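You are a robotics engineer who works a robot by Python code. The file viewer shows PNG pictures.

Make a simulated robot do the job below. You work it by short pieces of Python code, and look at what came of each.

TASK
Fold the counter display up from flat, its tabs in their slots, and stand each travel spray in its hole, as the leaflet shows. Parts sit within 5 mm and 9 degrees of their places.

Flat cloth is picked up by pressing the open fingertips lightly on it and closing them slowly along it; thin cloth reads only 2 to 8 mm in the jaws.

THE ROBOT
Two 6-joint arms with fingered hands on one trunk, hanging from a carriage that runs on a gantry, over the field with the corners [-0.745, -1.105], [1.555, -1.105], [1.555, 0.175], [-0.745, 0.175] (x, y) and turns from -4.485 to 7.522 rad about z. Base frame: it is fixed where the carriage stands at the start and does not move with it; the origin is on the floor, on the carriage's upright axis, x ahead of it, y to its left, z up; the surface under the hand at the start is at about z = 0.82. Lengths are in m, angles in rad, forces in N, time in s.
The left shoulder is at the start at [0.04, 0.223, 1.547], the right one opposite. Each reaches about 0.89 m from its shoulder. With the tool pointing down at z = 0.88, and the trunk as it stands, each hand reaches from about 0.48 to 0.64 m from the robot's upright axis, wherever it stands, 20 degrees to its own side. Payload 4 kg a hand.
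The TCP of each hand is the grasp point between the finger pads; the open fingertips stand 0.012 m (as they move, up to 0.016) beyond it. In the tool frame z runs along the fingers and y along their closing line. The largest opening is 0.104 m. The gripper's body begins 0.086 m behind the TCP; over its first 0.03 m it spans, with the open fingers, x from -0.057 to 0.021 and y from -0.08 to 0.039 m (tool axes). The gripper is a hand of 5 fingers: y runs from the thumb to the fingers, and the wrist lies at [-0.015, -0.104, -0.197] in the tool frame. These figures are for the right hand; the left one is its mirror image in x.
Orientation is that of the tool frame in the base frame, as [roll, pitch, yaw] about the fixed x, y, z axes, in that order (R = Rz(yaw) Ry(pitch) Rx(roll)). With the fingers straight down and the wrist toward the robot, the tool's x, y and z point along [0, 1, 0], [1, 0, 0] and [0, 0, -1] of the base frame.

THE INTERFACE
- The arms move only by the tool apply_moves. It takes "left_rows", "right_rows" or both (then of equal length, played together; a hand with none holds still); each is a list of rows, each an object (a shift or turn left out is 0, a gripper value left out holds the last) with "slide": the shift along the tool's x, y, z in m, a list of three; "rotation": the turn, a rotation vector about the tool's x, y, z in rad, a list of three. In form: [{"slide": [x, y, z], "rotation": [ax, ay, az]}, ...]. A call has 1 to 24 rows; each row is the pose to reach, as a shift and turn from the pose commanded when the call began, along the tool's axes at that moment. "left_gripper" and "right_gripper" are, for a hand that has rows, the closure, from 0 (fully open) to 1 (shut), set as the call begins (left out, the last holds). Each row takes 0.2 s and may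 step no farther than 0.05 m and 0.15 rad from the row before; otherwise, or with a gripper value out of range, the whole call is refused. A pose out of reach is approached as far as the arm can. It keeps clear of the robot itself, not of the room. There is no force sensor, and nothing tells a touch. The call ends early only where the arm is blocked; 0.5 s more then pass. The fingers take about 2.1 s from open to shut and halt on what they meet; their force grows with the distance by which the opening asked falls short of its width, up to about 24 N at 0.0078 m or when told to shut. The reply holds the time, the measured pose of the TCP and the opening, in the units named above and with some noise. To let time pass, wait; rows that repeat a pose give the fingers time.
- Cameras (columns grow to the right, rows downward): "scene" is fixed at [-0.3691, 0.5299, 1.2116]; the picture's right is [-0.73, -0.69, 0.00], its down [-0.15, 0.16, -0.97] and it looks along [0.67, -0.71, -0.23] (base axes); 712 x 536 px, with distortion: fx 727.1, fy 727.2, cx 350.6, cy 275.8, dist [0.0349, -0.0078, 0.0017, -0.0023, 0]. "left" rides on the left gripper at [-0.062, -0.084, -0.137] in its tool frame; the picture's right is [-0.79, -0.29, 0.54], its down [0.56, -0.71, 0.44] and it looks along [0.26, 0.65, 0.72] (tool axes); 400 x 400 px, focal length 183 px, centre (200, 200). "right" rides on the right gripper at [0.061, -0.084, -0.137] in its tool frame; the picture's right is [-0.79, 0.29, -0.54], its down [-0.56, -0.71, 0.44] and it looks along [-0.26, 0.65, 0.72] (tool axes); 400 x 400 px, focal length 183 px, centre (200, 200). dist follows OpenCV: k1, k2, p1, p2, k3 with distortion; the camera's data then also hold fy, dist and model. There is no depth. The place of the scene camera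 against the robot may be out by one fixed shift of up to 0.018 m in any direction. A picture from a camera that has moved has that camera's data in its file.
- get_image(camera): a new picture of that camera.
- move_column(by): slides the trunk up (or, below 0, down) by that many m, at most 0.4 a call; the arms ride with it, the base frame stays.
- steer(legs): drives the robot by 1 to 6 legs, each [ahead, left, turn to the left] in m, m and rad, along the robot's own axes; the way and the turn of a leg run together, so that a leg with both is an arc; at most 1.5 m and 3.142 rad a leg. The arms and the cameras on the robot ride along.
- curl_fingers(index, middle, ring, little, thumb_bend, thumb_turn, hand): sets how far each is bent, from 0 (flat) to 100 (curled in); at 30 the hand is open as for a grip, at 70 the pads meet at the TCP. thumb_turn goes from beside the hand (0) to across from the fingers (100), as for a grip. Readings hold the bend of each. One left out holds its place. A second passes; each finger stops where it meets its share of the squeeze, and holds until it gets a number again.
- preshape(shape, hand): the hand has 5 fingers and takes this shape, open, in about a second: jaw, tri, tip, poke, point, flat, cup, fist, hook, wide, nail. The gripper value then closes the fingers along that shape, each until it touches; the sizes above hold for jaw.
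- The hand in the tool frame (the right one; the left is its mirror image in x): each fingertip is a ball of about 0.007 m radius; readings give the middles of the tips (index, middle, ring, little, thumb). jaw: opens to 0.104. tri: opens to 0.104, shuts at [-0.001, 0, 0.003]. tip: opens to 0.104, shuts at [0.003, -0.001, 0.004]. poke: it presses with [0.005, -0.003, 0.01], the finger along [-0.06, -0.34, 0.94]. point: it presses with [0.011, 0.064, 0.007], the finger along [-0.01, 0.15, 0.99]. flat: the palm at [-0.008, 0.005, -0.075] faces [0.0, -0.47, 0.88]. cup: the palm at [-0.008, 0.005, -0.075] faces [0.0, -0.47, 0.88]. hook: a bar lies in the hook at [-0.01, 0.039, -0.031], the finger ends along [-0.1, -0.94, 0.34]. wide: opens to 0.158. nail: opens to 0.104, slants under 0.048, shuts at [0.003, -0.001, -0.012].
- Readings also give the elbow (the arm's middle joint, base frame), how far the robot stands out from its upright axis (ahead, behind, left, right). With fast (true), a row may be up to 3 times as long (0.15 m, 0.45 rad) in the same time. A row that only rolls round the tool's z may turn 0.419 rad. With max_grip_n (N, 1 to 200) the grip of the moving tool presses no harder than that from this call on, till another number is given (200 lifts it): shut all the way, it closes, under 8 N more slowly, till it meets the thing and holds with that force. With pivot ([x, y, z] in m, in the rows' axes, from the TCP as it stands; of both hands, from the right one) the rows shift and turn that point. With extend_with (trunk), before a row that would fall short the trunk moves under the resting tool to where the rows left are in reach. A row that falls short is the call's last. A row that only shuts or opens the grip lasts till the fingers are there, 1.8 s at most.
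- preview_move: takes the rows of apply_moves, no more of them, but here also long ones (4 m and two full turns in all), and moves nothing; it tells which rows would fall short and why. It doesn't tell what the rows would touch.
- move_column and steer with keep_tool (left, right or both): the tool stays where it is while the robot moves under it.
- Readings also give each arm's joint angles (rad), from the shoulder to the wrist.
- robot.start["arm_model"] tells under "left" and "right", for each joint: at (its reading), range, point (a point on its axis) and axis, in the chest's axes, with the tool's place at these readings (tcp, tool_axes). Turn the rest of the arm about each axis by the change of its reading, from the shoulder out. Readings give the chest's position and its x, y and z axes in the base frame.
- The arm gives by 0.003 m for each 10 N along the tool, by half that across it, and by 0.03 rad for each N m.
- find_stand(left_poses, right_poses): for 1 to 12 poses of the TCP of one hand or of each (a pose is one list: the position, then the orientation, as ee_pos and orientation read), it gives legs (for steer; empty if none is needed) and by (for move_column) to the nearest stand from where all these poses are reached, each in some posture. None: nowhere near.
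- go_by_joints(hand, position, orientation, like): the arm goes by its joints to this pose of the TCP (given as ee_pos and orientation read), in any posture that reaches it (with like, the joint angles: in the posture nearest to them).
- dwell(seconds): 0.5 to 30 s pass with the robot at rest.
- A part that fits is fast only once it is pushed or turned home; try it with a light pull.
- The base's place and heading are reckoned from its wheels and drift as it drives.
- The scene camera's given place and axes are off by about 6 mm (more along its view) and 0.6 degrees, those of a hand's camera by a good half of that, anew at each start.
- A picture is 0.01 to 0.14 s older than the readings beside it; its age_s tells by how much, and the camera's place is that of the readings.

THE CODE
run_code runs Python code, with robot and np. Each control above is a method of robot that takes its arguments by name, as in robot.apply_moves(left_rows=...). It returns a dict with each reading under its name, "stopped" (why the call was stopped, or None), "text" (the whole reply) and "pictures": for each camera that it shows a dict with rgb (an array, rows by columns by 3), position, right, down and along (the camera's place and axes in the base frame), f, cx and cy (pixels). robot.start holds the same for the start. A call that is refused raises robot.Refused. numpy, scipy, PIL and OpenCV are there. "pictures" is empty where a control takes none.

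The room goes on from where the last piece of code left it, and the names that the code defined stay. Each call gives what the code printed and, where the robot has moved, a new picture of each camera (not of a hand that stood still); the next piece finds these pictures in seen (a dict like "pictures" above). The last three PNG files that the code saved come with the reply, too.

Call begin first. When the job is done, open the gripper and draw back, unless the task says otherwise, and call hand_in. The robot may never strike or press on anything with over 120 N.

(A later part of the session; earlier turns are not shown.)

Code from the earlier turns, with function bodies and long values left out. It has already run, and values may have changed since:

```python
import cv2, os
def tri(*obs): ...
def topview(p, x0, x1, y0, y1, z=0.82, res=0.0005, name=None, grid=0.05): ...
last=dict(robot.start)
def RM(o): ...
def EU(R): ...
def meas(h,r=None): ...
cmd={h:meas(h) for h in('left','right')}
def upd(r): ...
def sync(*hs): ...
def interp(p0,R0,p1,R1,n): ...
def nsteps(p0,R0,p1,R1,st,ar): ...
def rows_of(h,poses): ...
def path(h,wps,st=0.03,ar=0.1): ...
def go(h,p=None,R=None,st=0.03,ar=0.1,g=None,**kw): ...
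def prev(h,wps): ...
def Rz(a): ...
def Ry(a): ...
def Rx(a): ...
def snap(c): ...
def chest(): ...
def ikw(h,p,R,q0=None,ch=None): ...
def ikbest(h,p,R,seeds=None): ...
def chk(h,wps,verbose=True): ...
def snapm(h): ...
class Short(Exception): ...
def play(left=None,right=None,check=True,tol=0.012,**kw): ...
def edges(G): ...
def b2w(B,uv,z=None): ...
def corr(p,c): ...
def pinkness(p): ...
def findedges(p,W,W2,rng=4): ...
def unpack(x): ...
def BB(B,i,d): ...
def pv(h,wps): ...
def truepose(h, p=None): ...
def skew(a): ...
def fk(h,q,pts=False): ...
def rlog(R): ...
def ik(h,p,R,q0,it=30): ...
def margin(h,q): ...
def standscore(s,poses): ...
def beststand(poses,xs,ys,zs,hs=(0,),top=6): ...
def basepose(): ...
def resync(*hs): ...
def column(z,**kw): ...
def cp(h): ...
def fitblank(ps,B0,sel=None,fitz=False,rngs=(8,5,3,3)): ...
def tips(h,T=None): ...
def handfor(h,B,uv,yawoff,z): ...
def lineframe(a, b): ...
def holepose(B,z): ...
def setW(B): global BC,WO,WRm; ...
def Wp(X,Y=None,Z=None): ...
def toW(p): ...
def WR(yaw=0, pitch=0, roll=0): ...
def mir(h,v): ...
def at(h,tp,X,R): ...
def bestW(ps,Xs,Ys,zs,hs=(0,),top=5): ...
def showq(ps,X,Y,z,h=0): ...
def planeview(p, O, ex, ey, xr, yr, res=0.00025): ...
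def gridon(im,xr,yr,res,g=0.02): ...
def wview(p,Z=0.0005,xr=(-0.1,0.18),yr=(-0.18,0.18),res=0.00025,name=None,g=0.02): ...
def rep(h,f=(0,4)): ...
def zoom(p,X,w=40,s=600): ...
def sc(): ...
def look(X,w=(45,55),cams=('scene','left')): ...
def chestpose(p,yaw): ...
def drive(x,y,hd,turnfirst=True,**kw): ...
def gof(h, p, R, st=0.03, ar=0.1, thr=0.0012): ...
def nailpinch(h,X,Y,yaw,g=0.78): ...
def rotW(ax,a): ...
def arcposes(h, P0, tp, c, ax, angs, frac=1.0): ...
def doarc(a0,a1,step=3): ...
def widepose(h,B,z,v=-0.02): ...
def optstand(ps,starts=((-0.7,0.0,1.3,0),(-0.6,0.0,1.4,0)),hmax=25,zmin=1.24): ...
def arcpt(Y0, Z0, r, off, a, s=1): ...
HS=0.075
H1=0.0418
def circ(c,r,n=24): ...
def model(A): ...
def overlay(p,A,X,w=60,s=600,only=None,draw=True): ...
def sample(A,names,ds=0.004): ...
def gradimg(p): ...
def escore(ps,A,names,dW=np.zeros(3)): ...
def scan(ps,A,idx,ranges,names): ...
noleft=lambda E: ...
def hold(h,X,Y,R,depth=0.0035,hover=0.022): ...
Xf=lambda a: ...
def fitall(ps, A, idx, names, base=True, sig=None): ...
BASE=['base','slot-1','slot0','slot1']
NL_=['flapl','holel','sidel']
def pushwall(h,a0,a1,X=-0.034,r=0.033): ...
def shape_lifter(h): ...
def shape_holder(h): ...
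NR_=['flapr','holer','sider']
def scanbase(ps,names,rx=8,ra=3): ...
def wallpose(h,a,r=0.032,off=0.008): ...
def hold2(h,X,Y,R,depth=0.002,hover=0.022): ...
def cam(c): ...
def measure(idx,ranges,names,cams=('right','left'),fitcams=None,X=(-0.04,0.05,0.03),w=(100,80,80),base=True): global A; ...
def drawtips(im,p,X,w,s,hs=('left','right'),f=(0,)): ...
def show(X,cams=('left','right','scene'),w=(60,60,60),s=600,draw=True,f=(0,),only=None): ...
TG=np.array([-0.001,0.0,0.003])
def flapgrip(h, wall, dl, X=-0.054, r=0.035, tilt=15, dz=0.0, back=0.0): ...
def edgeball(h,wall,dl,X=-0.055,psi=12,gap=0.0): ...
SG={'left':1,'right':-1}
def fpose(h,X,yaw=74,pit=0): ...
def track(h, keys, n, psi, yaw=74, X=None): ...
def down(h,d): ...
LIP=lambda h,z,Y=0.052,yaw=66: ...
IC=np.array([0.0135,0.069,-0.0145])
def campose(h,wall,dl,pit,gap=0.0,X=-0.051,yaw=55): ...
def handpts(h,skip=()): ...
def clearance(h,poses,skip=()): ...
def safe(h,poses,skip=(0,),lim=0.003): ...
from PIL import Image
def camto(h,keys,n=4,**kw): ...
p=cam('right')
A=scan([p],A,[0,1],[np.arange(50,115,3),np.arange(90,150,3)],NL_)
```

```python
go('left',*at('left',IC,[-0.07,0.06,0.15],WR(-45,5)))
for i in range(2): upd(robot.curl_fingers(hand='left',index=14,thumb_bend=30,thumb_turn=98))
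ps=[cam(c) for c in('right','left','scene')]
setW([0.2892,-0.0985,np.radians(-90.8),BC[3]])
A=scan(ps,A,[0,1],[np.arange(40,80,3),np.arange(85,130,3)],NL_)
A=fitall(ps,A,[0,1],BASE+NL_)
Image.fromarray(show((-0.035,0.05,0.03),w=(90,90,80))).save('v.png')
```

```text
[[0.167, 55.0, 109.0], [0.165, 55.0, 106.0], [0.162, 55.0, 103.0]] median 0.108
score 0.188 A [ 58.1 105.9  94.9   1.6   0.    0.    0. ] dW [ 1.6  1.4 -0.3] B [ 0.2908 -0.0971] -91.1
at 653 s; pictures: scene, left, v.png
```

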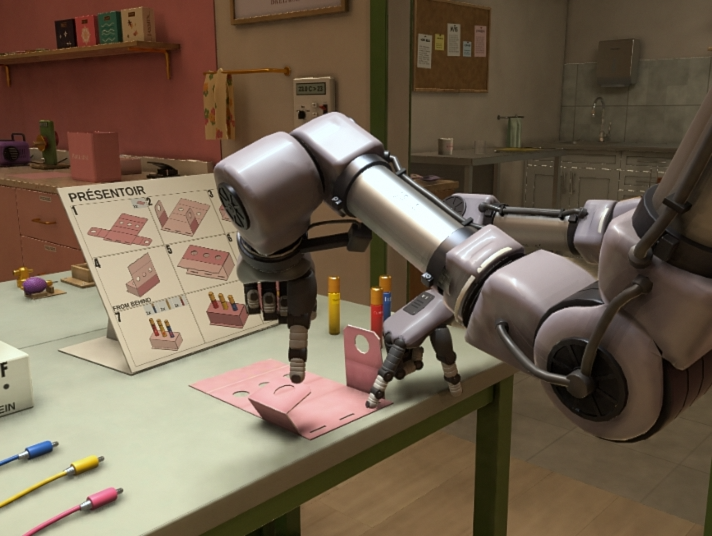

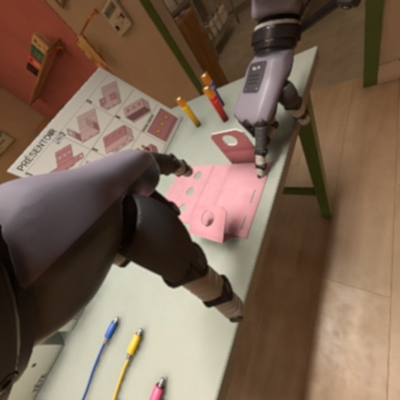

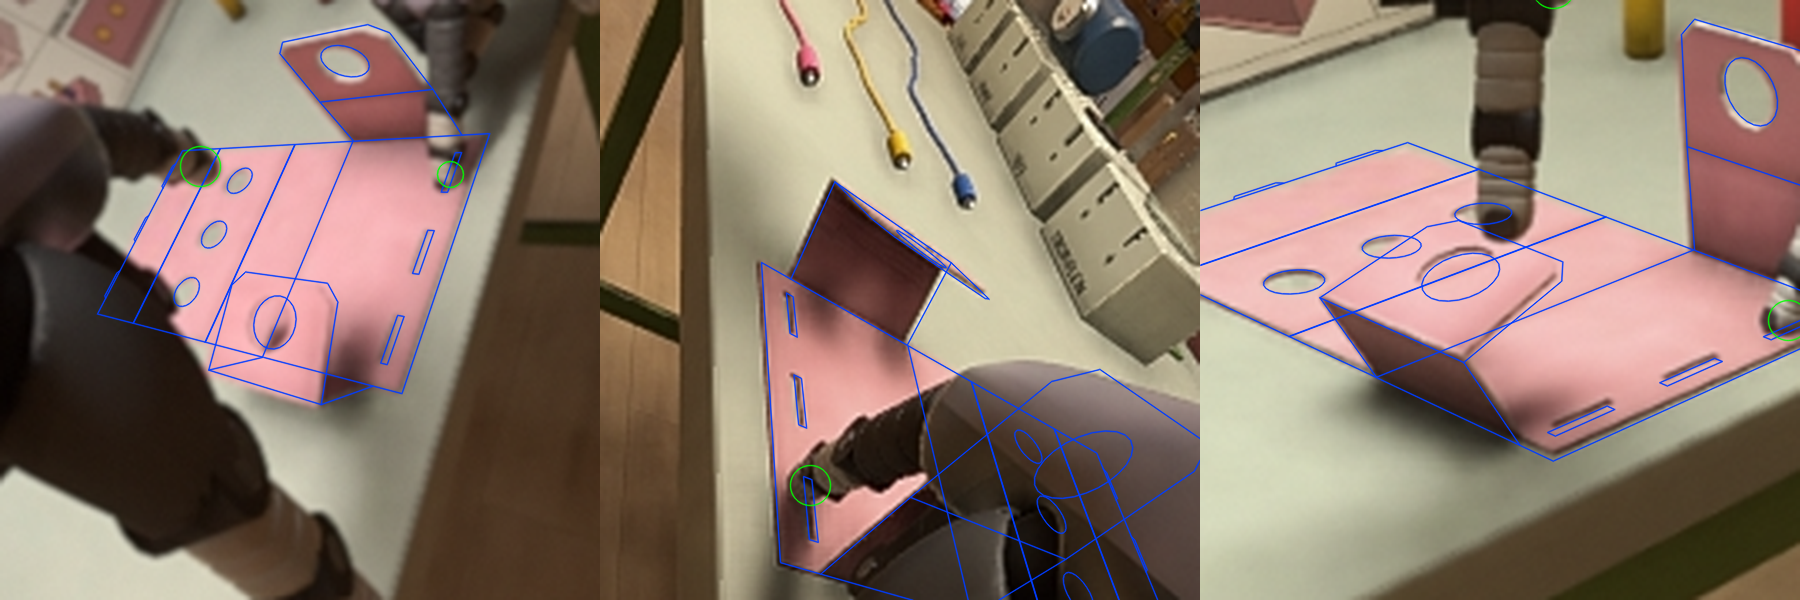

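```python
def natgrip(h,wall,dl,X=-0.056,r=0.035,tl=25,sw=-25,back=0.0,side=None,db=0):
    # natural pinch: fingers on the outer face, thumb on the inner one
    s=SG[side or h];a=np.radians(wall);b=np.radians(wall+dl)
    c=np.array([X,s*(HS+H1*np.cos(a)+r*np.cos(b)),0.0005+H1*np.sin(a)+r*np.sin(b)])
    b+=np.radians(db)
    d2=np.array([0,s*np.cos(b),np.sin(b)]);no=-np.array([0,-s*np.sin(b),np.cos(b)])
    u=np.cos(np.radians(sw))*np.array([1.,0,0])-np.sin(np.radians(sw))*d2
    t=np.radians(tl);z=np.cos(t)*u-np.sin(t)*no;y=np.sin(t)*u+np.cos(t)*no
    R=WRm@np.array([np.cross(y,z),y,z]).T
    return Wp(c-back*u)-R@mir(h,TG),R
cur=(last['chest position'][0],last['chest position'][1],last['chest position'][2],np.degrees(basepose()[2]))
for tl in(15,25,35):
  for sw in(0,-20,-35):
    ps={'left':[natgrip('left',57,105,tl=tl,sw=sw,back=0.05),natgrip('left',57,105,tl=tl,sw=sw),natgrip('left',115,70,tl=tl,sw=sw)]}
    print(tl,sw,'cur %.2f'%standscore(cur,ps),'wrist',toW(ps['left'][2][0]+ps['left'][2][1]@mir('left',[-0.015,-0.104,-0.197])).round(3))
    ps['right']=[LIP('right',0.005,Y=0.05)]
    st=optstand(ps,starts=((-0.7,0,1.3,0),),zmin=1.1)
```

```text
15 0 cur -1.02 wrist [-0.276  0.041 -0.012]
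margin -0.25 W [-0.555  0.002  1.226  0.045] stand [-0.264 -0.084  1.226  3.384]
15 -20 cur -1.05 wrist [-0.258  0.115 -0.005]
margin 0.19 W [-0.823 -0.114  1.108  0.095] stand [-0.534 -0.195  1.108  8.328]
15 -35 cur -1.03 wrist [-0.228  0.164 -0.001]
margin 0.12 W [-0.662  0.009  1.292  0.002] stand [-0.371 -0.075  1.292 -0.961]
25 0 cur -0.72 wrist [-0.281  0.037  0.027]
margin 0.09 W [-0.7   -0.192  1.316  0.195] stand [-0.412 -0.275  1.316 18.397]
25 -20 cur -1.00 wrist [-0.263  0.113  0.033]
margin 0.15 W [-0.76  -0.044  1.28   0.016] stand [-0.47  -0.126  1.28   0.495]
25 -35 cur -1.03 wrist [-0.232  0.163  0.038]
margin 0.14 W [-0.713 -0.001  1.297 -0.021] stand [-0.422 -0.083  1.297 -3.212]
35 0 cur -0.44 wrist [-0.279  0.034  0.066]
margin 0.03 W [-0.795 -0.222  1.188  0.104] stand [-0.509 -0.304  1.188  9.284]
35 -20 cur 0.01 wrist [-0.261  0.109  0.073]
margin 0.12 W [-0.704 -0.052  1.376  0.008] stand [-0.415 -0.135  1.376 -0.332]
35 -35 cur 0.07 wrist [-0.231  0.159  0.077]
margin 0.13 W [-0.694  0.015  1.365 -0.053] stand [-0.403 -0.068  1.365 -6.402]
at 653 s; pictures: none, as the robot has not moved
```

```python
for tl,sw0,sw1,db0,db1 in[(0,0,-25,0,0),(20,0,-25,0,-10),(25,-20,-25,20,-15),(25,20,-25,20,-15),(25,40,-25,15,-15)]:
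    ps={'right':[natgrip('right',95,0,tl=tl,sw=sw0,db=db0,back=0.05)]+[natgrip('right',95-7*t,115*t,tl=tl,sw=sw0+(sw1-sw0)*t,db=db0+(db1-db0)*t) for t in(0,0.33,0.66,1)]}
    print(tl,sw0,sw1,'wrists',[toW(p+R@np.array([-0.015,-0.104,-0.197])).round(2).tolist() for p,R in ps['right'][1:]])
    ps['left']=[LIP('left',0.005,Y=0.05,yaw=70)]
    st=optstand(ps,starts=((-0.7,0,1.3,0),(-0.75,0.15,1.2,-10)),zmin=1.1)
```

```text
0 0 -25 wrists [[-0.26, 0.03, 0.05], [-0.25, 0.0, -0.03], [-0.24, -0.08, -0.07], [-0.23, -0.17, -0.03]]
margin -0.73 W [-0.639  0.131  1.126 -0.103] stand [ -0.346   0.046   1.126 -11.404]
20 0 -25 wrists [[-0.28, -0.04, 0.06], [-0.28, -0.05, 0.01], [-0.27, -0.1, -0.0], [-0.25, -0.16, 0.02]]
margin -0.36 W [-0.645 -0.018  1.183  0.116] stand [-0.355 -0.102  1.183 10.507]
25 -20 -25 wrists [[-0.26, -0.1, -0.01], [-0.26, -0.12, -0.0], [-0.26, -0.14, 0.01], [-0.25, -0.15, 0.03]]
margin 0.20 W [-0.779  0.241  1.103 -0.222] stand [ -0.484   0.159   1.103 -23.295]
25 20 -25 wrists [[-0.27, -0.03, 0.13], [-0.28, -0.04, 0.07], [-0.28, -0.09, 0.03], [-0.25, -0.15, 0.03]]
margin -1.00 W [-0.747  0.136  1.195 -0.054] stand [-0.453  0.053  1.195 -6.556]
25 40 -25 wrists [[-0.24, -0.01, 0.2], [-0.27, -0.0, 0.1], [-0.28, -0.06, 0.03], [-0.25, -0.15, 0.03]]
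margin -0.29 W [-0.741  0.154  1.069  0.017] stand [-0.447  0.072  1.069  0.516]
at 653 s; pictures: none, as the robot has not moved
```

```python
G=dict(tl=25,sw=-22)
ps={'left':[natgrip('left',57,105,back=0.06,**G),natgrip('left',57,105,**G),natgrip('left',115,70,**G),natgrip('left',90,92,back=0.06,**G)],'right':[LIP('right',0.005,Y=0.05)]}
st=optstand(ps,starts=((-0.76,-0.04,1.28,0),(-0.72,-0.03,1.33,0)),zmin=1.2)
go('right',*LIP('right',0.012,Y=0.050),st=0.005,tol=0.02)
go('right',*fpose('right',[-0.095,-0.055,0.03],66,0),st=0.01)
upd(robot.preshape(shape='tri',hand='left'))
play(left=[cmd['left']]*2,left_gripper=0.62);print(last['left_fingertips'],last['left_grip_width'])
```

```text
margin 0.15 W [-0.764 -0.065  1.263  0.042] stand [-0.474 -0.147  1.263  3.013]
[[-0.0082, 0.0279, 0.0038], [0.0099, 0.0259, 0.0041], [0.0263, -0.0072, -0.0555], [0.0415, -0.0096, -0.0622], [-0.0001, -0.0277, 0.0024]] 0.039
at 660 s; pictures: scene, right, left
```

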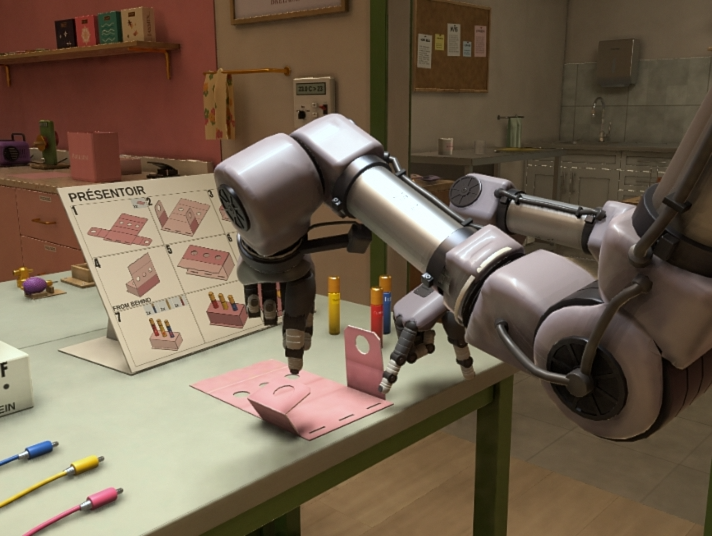

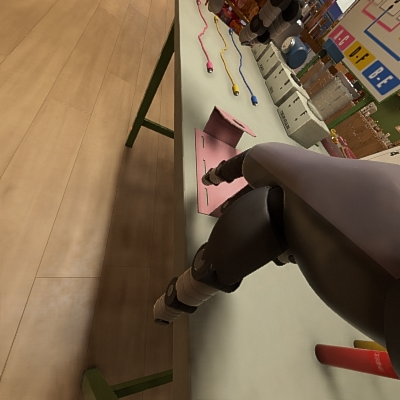

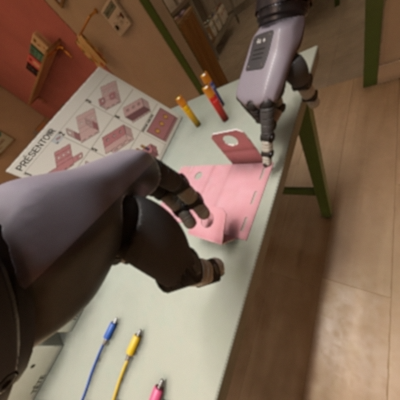

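```python
go('right',cmd['right'][0]+[-0.02,0,0.09])
drive(st[0],st[1],st[3],turnfirst=False)
play(left=path('left',[(cmd['left'][0]+[0,0,0.03],None)]),right=path('right',[(cmd['right'][0]+[0,0,0.02],None)]))
column(st[2])
print(toW(tips('left')).round(3),toW(tips('right')).round(3))
P=natgrip('left',57,105,back=0.07,**G)
chk('left',[(P[0]+[0,0,0.05],P[1]),P]);chk('right',[LIP('right',0.04,Y=0.05),LIP('right',0.0,Y=0.05)])
print(clearance('left',path('left',[(P[0]+[0,0,0.05],P[1]),P])))
```

```text
base [-0.474  -0.1491  0.0528] [-0.474, -0.1491, 1.3579]
[[-0.19   0.07   0.061]
 [-0.181  0.086  0.06 ]
 [-0.201  0.122  0.117]
 [-0.194  0.136  0.123]
 [-0.229  0.111  0.058]] [[-0.193 -0.068  0.046]
 [-0.193 -0.146  0.101]
 [-0.179 -0.153  0.107]
 [-0.164 -0.158  0.112]
 [-0.221 -0.195  0.043]]
left ok min margin 0.01 [ 0.27  0.08  0.    1.12  2.52 -0.64 -2.11]
right ok min margin 0.10 [ 0.84 -0.15  0.    0.79  0.45 -1.29 -1.03]
(0.0204, 'tip4', 14)
at 666 s; pictures: scene, right, left
```

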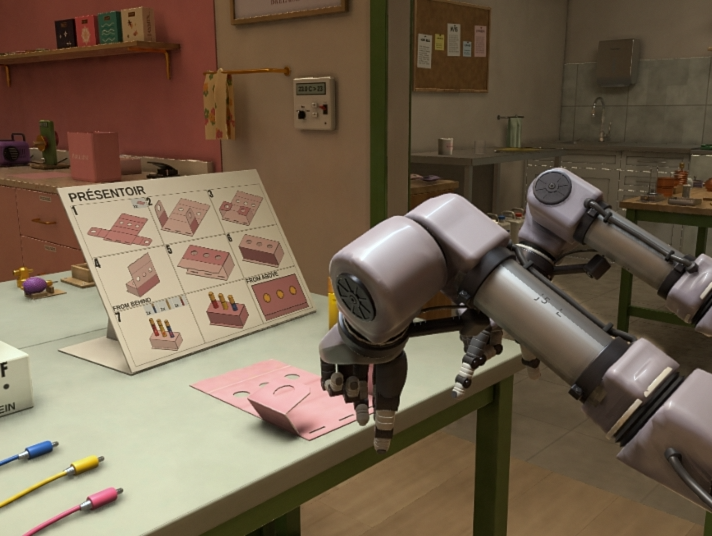

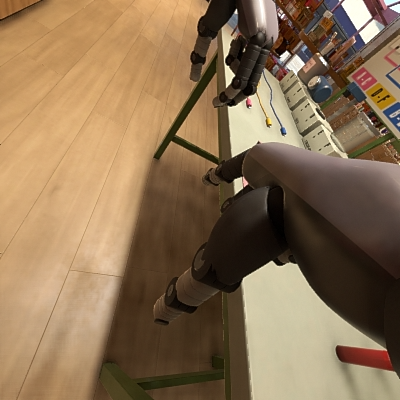

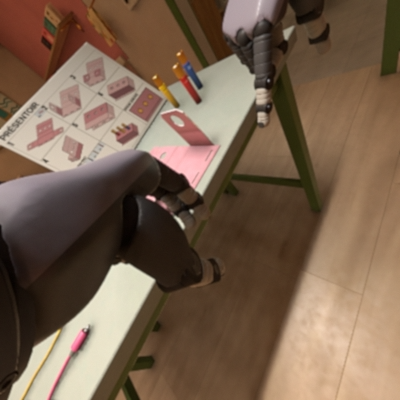

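```python
im=cam('scene')['rgb']
Image.fromarray(cv2.resize(im[265:365,105:320],None,fx=6,fy=6,interpolation=cv2.INTER_CUBIC)).save('l.png')
P1=natgrip('left',57,105,back=0.11,**G);P1=(P1[0]+[0,0,0.03],P1[1])
chk('left',[P1,P])
try:
    play(left=safe('left',path('left',[P1,P],0.03,0.1),()))
    print(last['left_joint angles'])
except Short as e: print(e)
```

```text
left ok min margin 0.01 [ 0.27  0.08  0.    1.12  2.52 -0.64 -2.11]
[0.276, 0.073, 0.0, 1.117, 2.529, -0.637, -2.122]
at 669 s; pictures: scene, left, l.png
```

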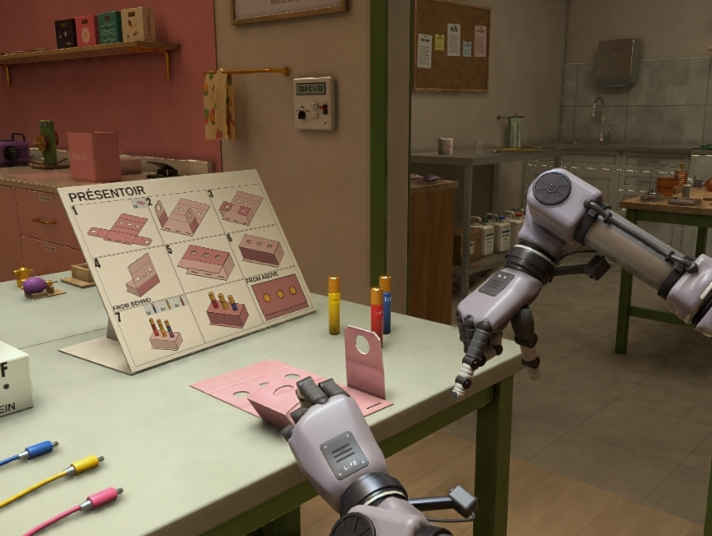

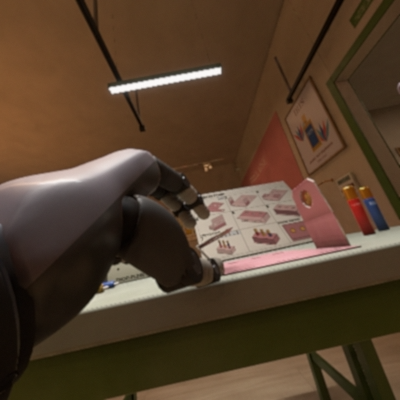

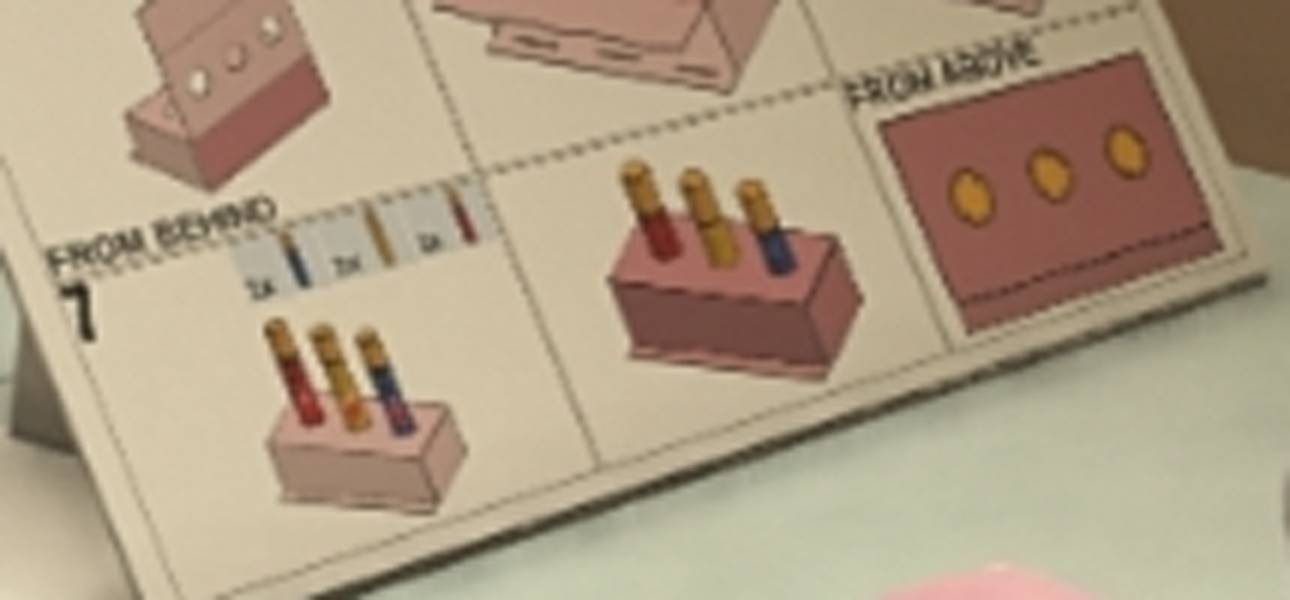

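```python
def anchor(h,Y=0.05,yaw=66,z=-0.001):
    gof(h,*LIP(h,0.016,Y=Y,yaw=yaw))
    go(h,*LIP(h,0.008,Y=Y,yaw=yaw),st=0.004)
    go(h,*LIP(h,z,Y=Y,yaw=yaw),st=0.003);rep(h)
for i in range(1): upd(robot.curl_fingers(hand='right',index=28))
go('right',*fpose('right',[-0.095,-0.055,0.035],66,0))
anchor('right')
play(left=[cmd['left']]*2,left_gripper=0.7)
ps=[cam(c) for c in('right','left','scene')]
A=fitall(ps,A,[0,1],BASE+NL_)
gof('left',*natgrip('left',A[0],A[1],back=0.04,**G));rep('left',(0,1,4))
Image.fromarray(show((-0.045,0.05,0.03),w=(70,80,80),f=(0,1,4))).save('v.png')
```

```text
right off by [ 0.0025 -0.0009  0.0048] 0.011
right err [1.7 0.  4.3] rot [-13.  -3.  -0.] tipsW [[-75.3, -45.2, 6.5], [-118.7, -165.2, 3.3]] [25.0, 100.0, 100.0, 100.0, 28.0, 96.0] 0.1125
score 0.173 A [ 60.4 101.   94.9   1.6   0.    0.    0. ] dW [ 2.5 12.  -1.5] B [ 0.2936 -0.0851] -92.7
left err [-0.6 -1.6 -1.1] rot [-1.  0. -5.] tipsW [[-86.9, 70.4, 64.9], [-80.1, 85.8, 60.3], [-103.4, 70.3, 20.6]] [58.0, 58.0, 95.0, 96.0, 57.0, 100.0] 0.0323
at 678 s; pictures: scene, right, left, v.png
```

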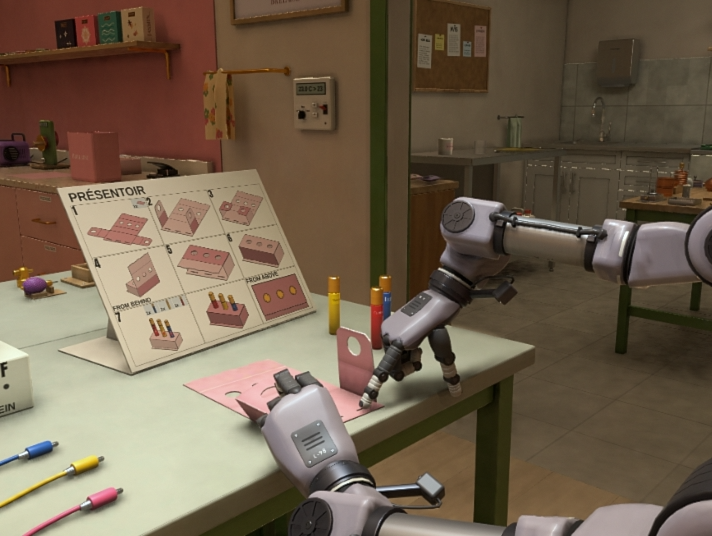

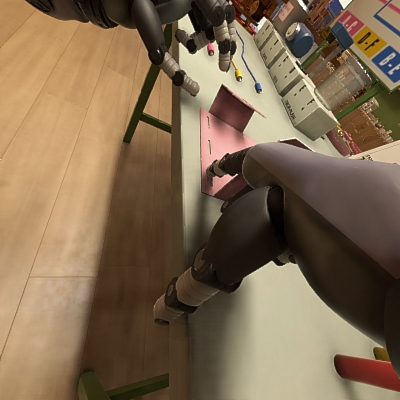

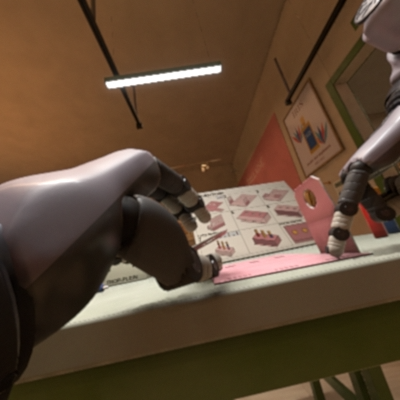

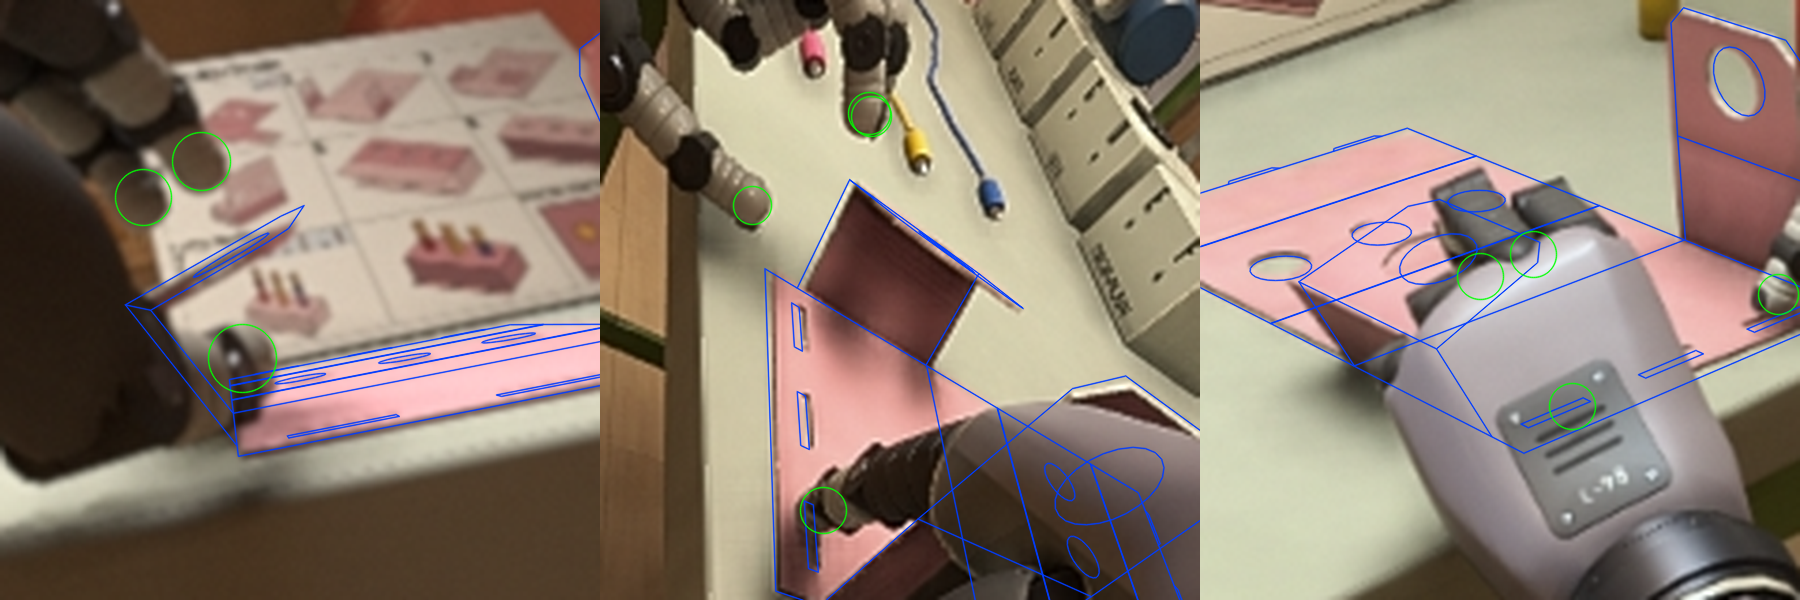

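```python
ps=[cam(c) for c in('right','left','scene')]
A=fitall(ps[:2],A,[0,1],BASE+NL_)
a0,d0=A[0],A[1]
go('left',*natgrip('left',a0,d0,back=0.0,**G),st=0.01);rep('left',(0,1,4))
im1=show((-0.045,0.05,0.03),w=(70,80,80),f=(0,1,4))
play(left=[cmd['left']]*5,left_gripper=1.0,max_grip_n=10);rep('left',(0,1,4))
Image.fromarray(np.vstack([im1,show((-0.045,0.05,0.03),w=(70,80,80),f=(0,1,4))])).save('v.png')
```

```text
score 0.136 A [ 62.3 101.7  94.9   1.6   0.    0.    0. ] dW [ 1.  -0.3 -0.8] B [ 0.2946 -0.0854] -93.5
left err [-0.8  0.1 -0.8] rot [-3. -2.  2.] tipsW [[-50.1, 55.0, 68.9], [-43.3, 70.6, 65.1], [-66.4, 57.1, 24.5]] [58.0, 58.0, 95.0, 96.0, 57.0, 100.0] 0.0323
left err [-0.9  0.2 -0.6] rot [-4. -2.  2.] tipsW [[-58.0, 54.9, 49.8], [-51.4, 69.2, 48.3], [-60.7, 59.7, 37.8]] [70.0, 71.0, 100.0, 100.0, 68.0, 100.0] 0.0
at 682 s; pictures: scene, left, v.png
```

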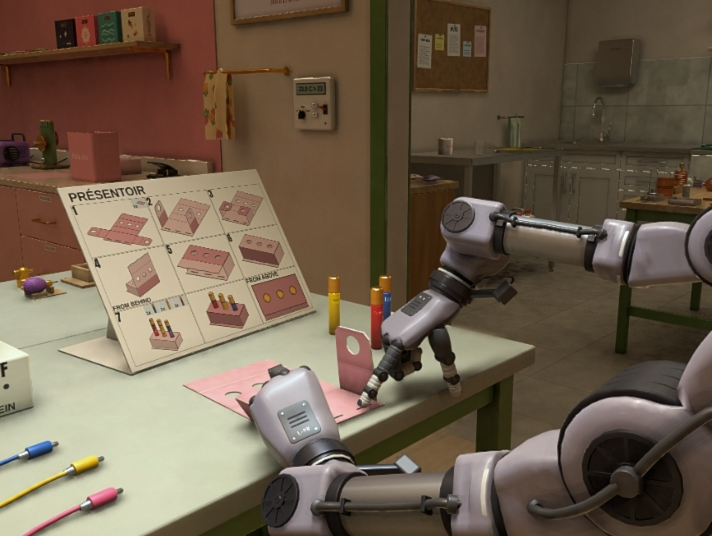

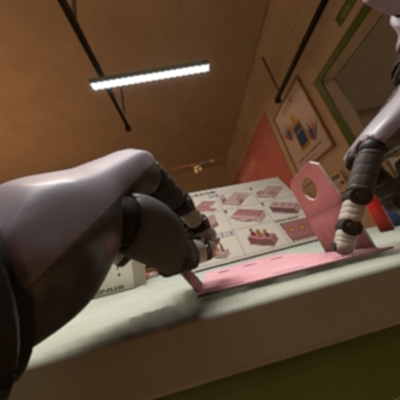

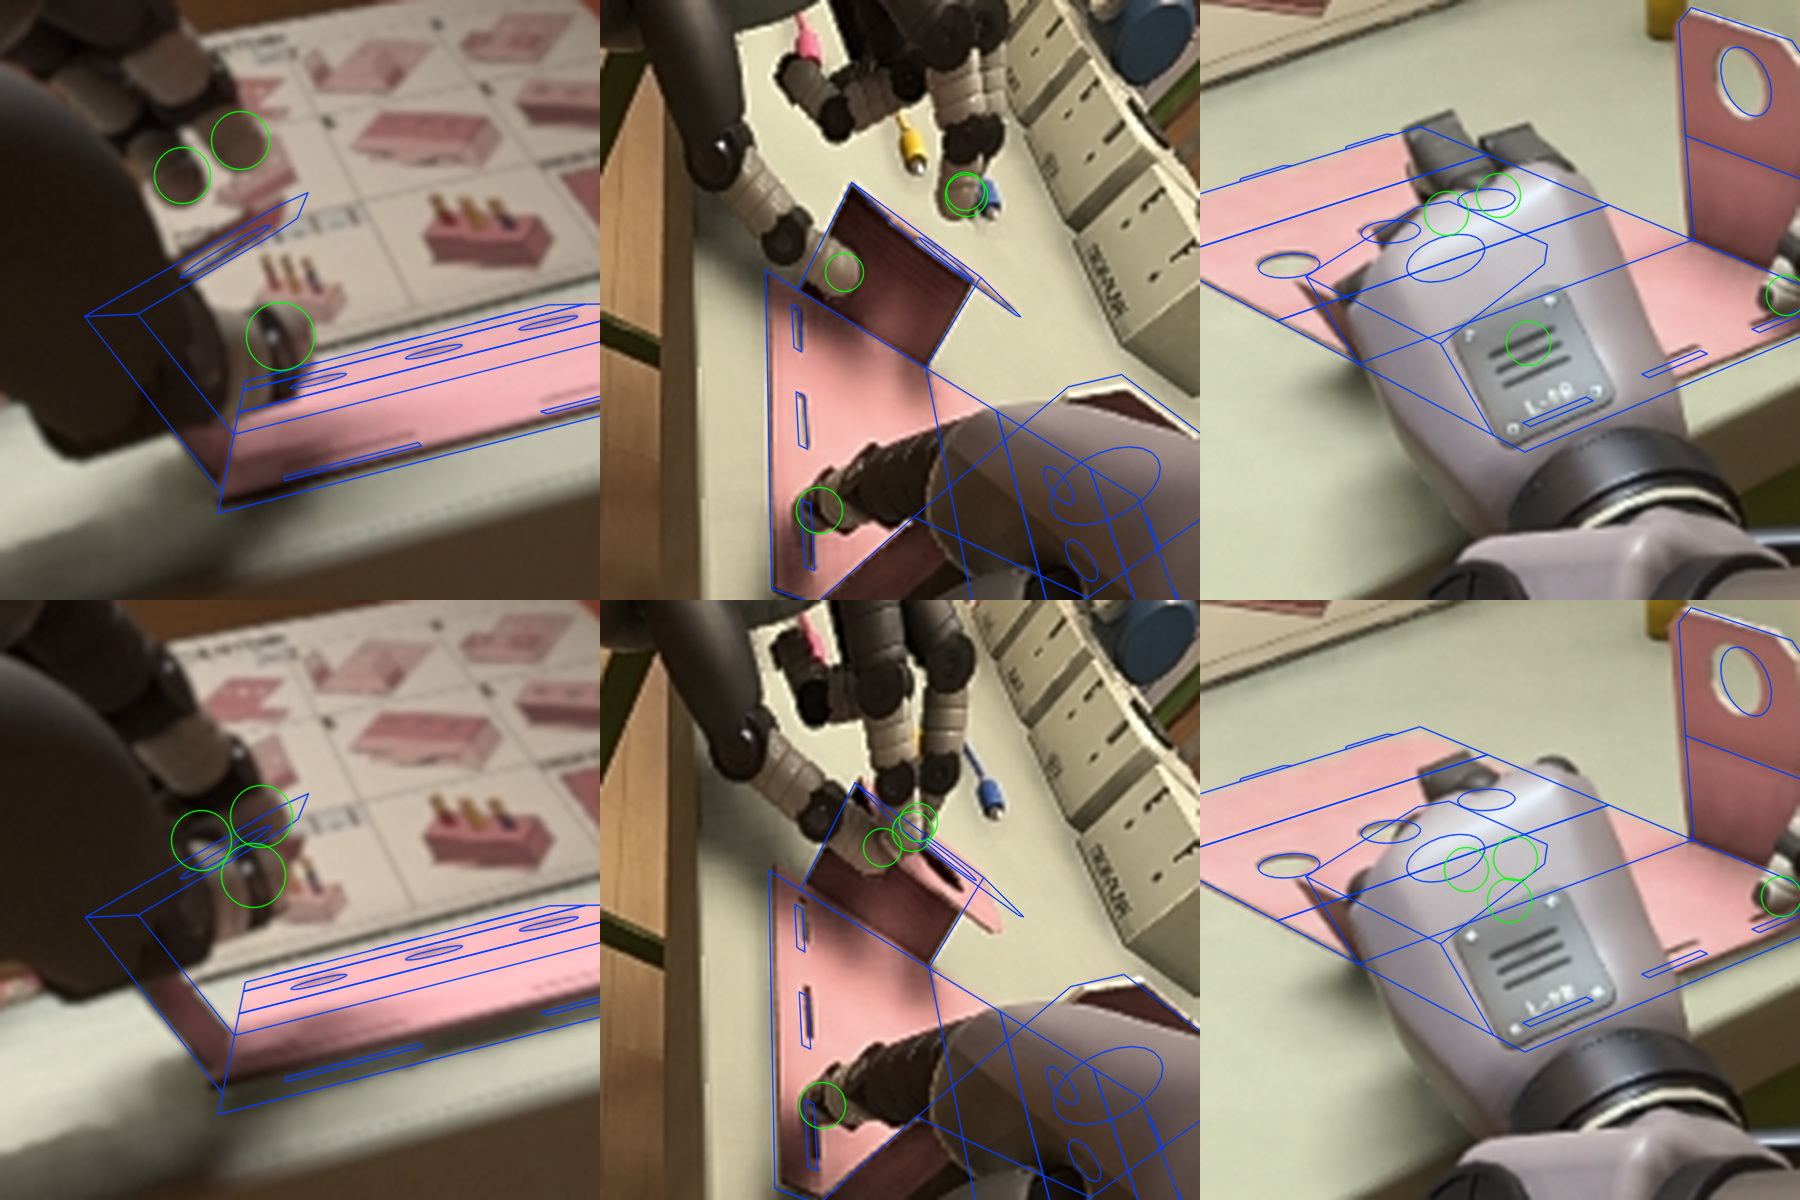

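```python
go('right',cmd['right'][0]+[0,0,-0.003],st=0.003,tol=0.02)
def gripto(h,k0,k1,n,**kw):
    return [natgrip(h,*(np.array(k0)*(1-t)+np.array(k1)*t),**kw) for t in np.linspace(0,1,n+1)[1:]]
ps=gripto('left',(a0,d0),(100,80),8,**G)
print(clearance('left',ps))
play(left=ps);upd(robot.dwell(seconds=0.5));rep('left',(0,1,4));rep('right')
A[0],A[1]=100,80
ps=[cam(c) for c in('right','left')]
A=fitall(ps,A,[0,1],BASE+NL_)
Image.fromarray(show((-0.045,0.04,0.03),w=(80,80,80),f=(0,1,4))).save('v.png')
```

```text
(0.0013, 'thumbmcp', 7)
left err [-0.9 -0.4 -2. ] rot [1. 2. 5.] tipsW [[-57.9, 25.6, 41.1], [-51.4, 39.8, 43.7], [-60.7, 33.6, 31.0]] [70.0, 71.0, 100.0, 100.0, 68.0, 100.0] 0.0
right err [0.2 0.3 2.1] rot [-1. -3. -0.] tipsW [[-72.4, -40.7, 13.6], [-116.4, -181.6, -1.1]] [9.0, 100.0, 100.0, 100.0, 28.0, 96.0] 0.1329
score 0.079 A [98.8 84.3 94.9  1.6  0.   0.   0. ] dW [-1.3  3.7 -0.1] B [ 0.2934 -0.0816] -93.6
at 685 s; pictures: scene, right, left, v.png
```

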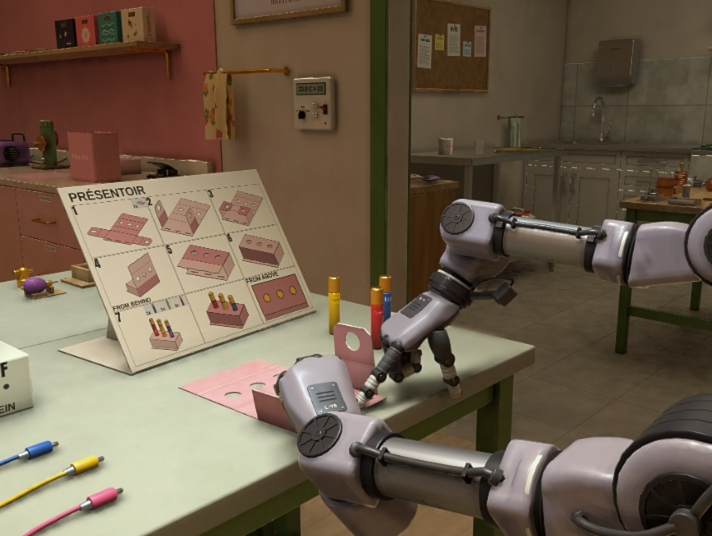

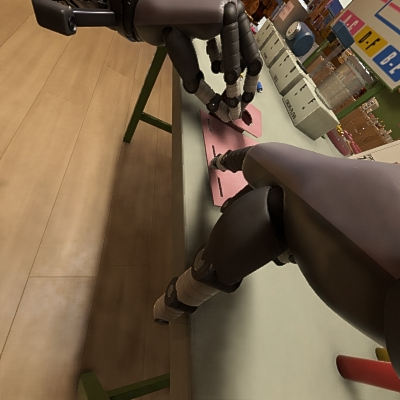

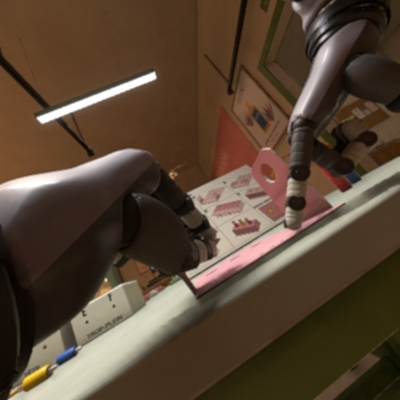

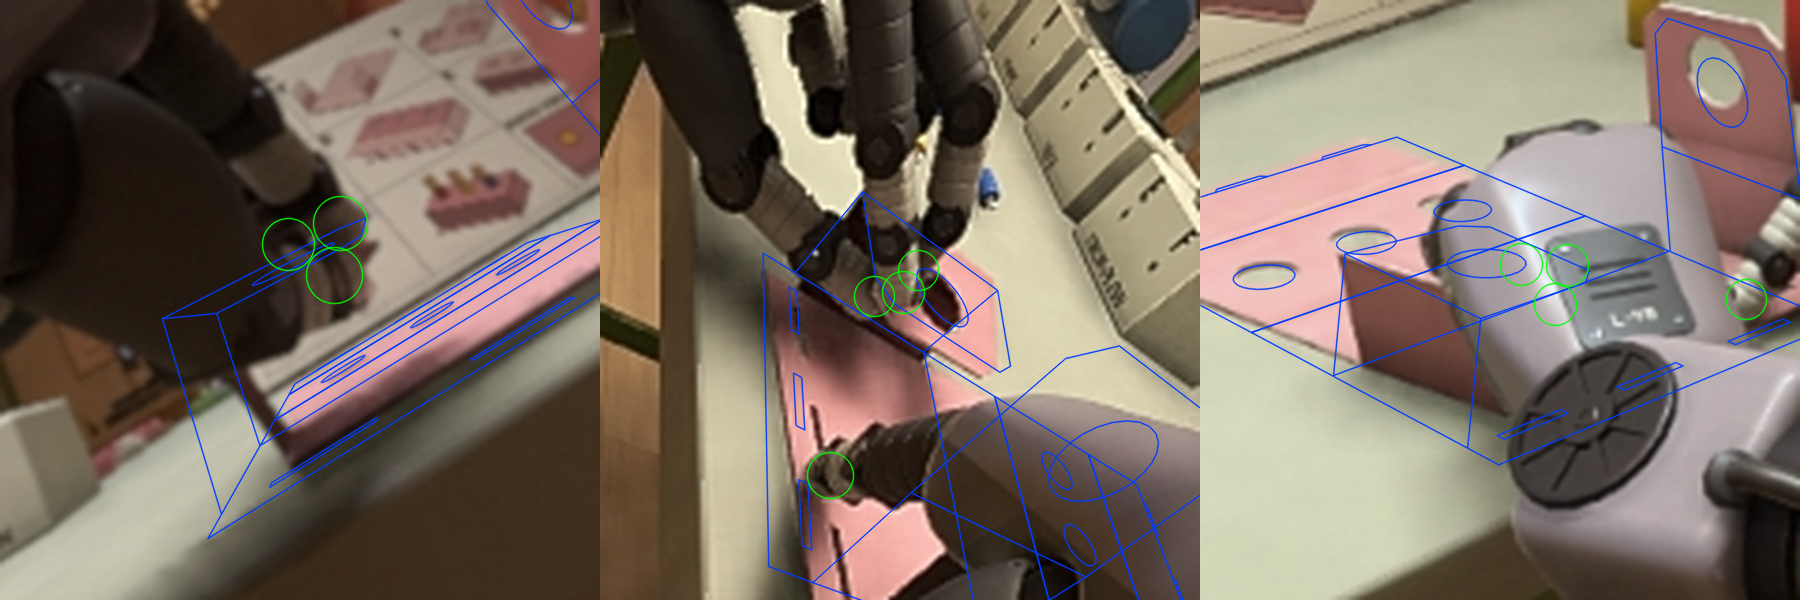

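```python
play(left=[cmd['left']]*3,left_gripper=0.75)
go('right',cmd['right'][0]+[-0.005,-0.012,0.022],st=0.006,tol=0.03)
upd(robot.dwell(seconds=1))
ps=[cam(c) for c in('right','left','scene')]
Image.fromarray(show((-0.045,0.04,0.03),w=(80,100,100),f=(0,1,4),draw=False)).save('v.png')
rep('left',(0,1,4));rep('right')
```

```text
left err [-2.  -0.5 -1.5] rot [2. 1. 4.] tipsW [[-51.7, 17.2, 57.6], [-44.4, 33.8, 57.8], [-65.9, 30.6, 20.9]] [60.0, 60.0, 95.0, 96.0, 59.0, 100.0] 0.0268
right err [ 1.3 -0.3  1.4] rot [ 2. -4.  2.] tipsW [[-74.0, -57.3, 34.7], [-118.1, -198.3, 20.3]] [9.0, 100.0, 100.0, 100.0, 28.0, 96.0] 0.1329
at 690 s; pictures: scene, right, left, v.png
```

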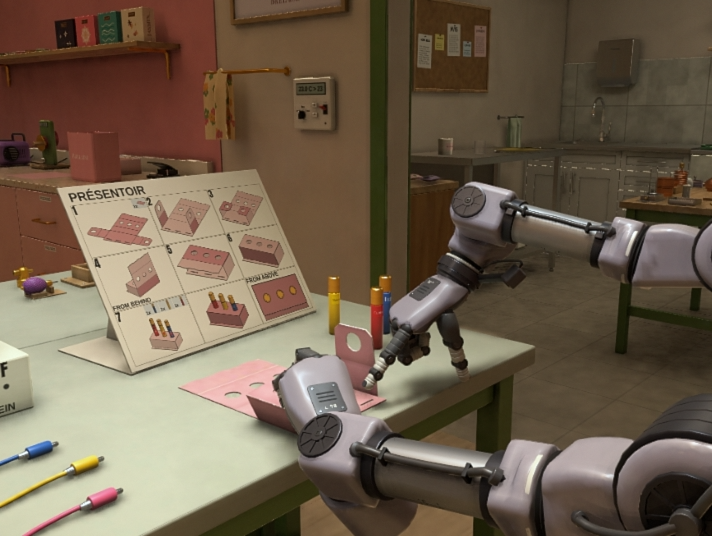

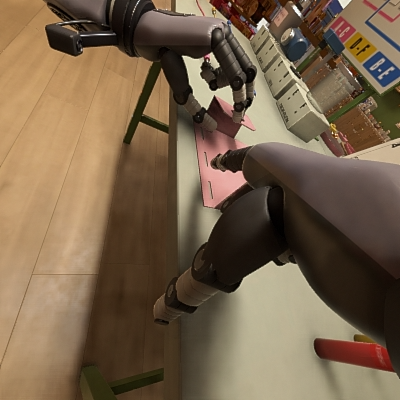

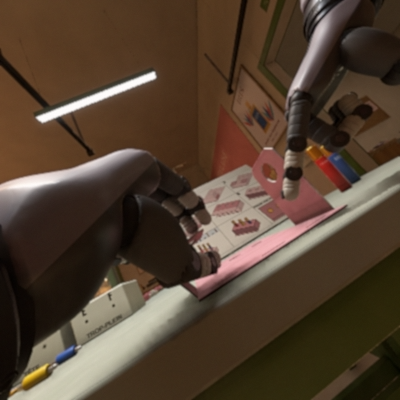

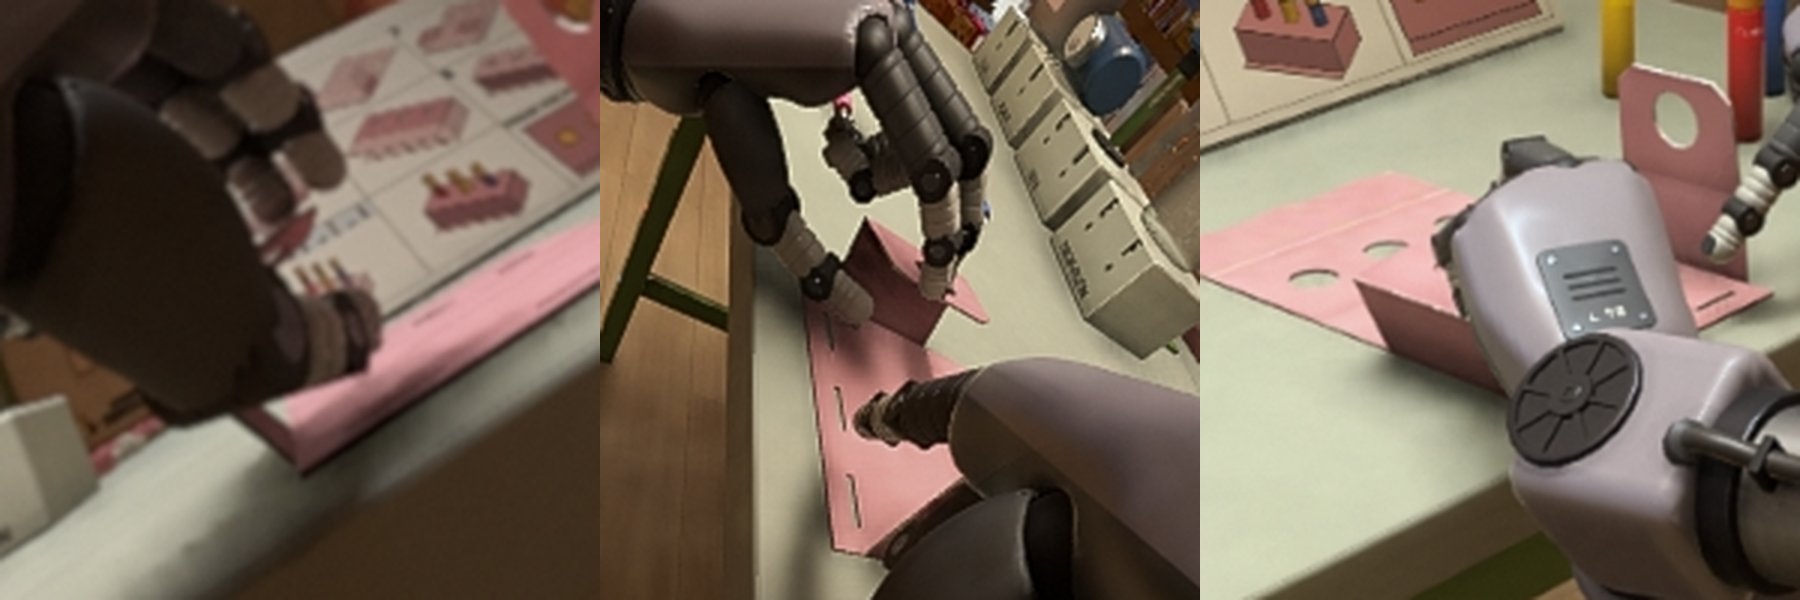

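```python
go('left',cmd['left'][0]+WRm@np.array([-0.05,0.015,0.004]),st=0.012)
ps=[cam(c) for c in('right','left','scene')]
A[0],A[1]=70,100
res=[(escore(ps,A,BASE+['sider','flapr','holer'],np.array([x*1e-3,y*1e-3,np.radians(a)])),x,y,a) for x in np.arange(-6,16,2) for y in np.arange(-12,13,2) for a in np.arange(-2,14,1.5)]
res.sort(reverse=True);print(res[:3]);_,x,y,a=res[0];o=Wp(x*1e-3,y*1e-3,0);setW([o[0],o[1],BC[2]+np.radians(a),BC[3]])
A=scan(ps,A,[0,1],[np.arange(50,95,3),np.arange(85,120,3)],NL_)
A=fitall(ps,A,[0,1,2,3],BASE+NL_+NR_)
Image.fromarray(show((-0.035,0.0,0.03),w=(120,120,110))).save('v.png')
```

```text
[(np.float64(0.1558692722520333), np.int64(6), np.int64(-10), np.float64(7.0)), (np.float64(0.1512083673115004), np.int64(4), np.int64(-8), np.float64(8.5)), (np.float64(0.15112529685036075), np.int64(4), np.int64(-8), np.float64(7.0))]
[[0.189, 68.0, 100.0], [0.182, 65.0, 103.0], [0.181, 65.0, 106.0]] median 0.125
score 0.173 A [ 66.3 100.6  96.5   0.8   0.    0.    0. ] dW [-0.3 -0.2 -0.2] B [ 0.2985 -0.0923] -86.8
at 691 s; pictures: scene, left, v.png
```

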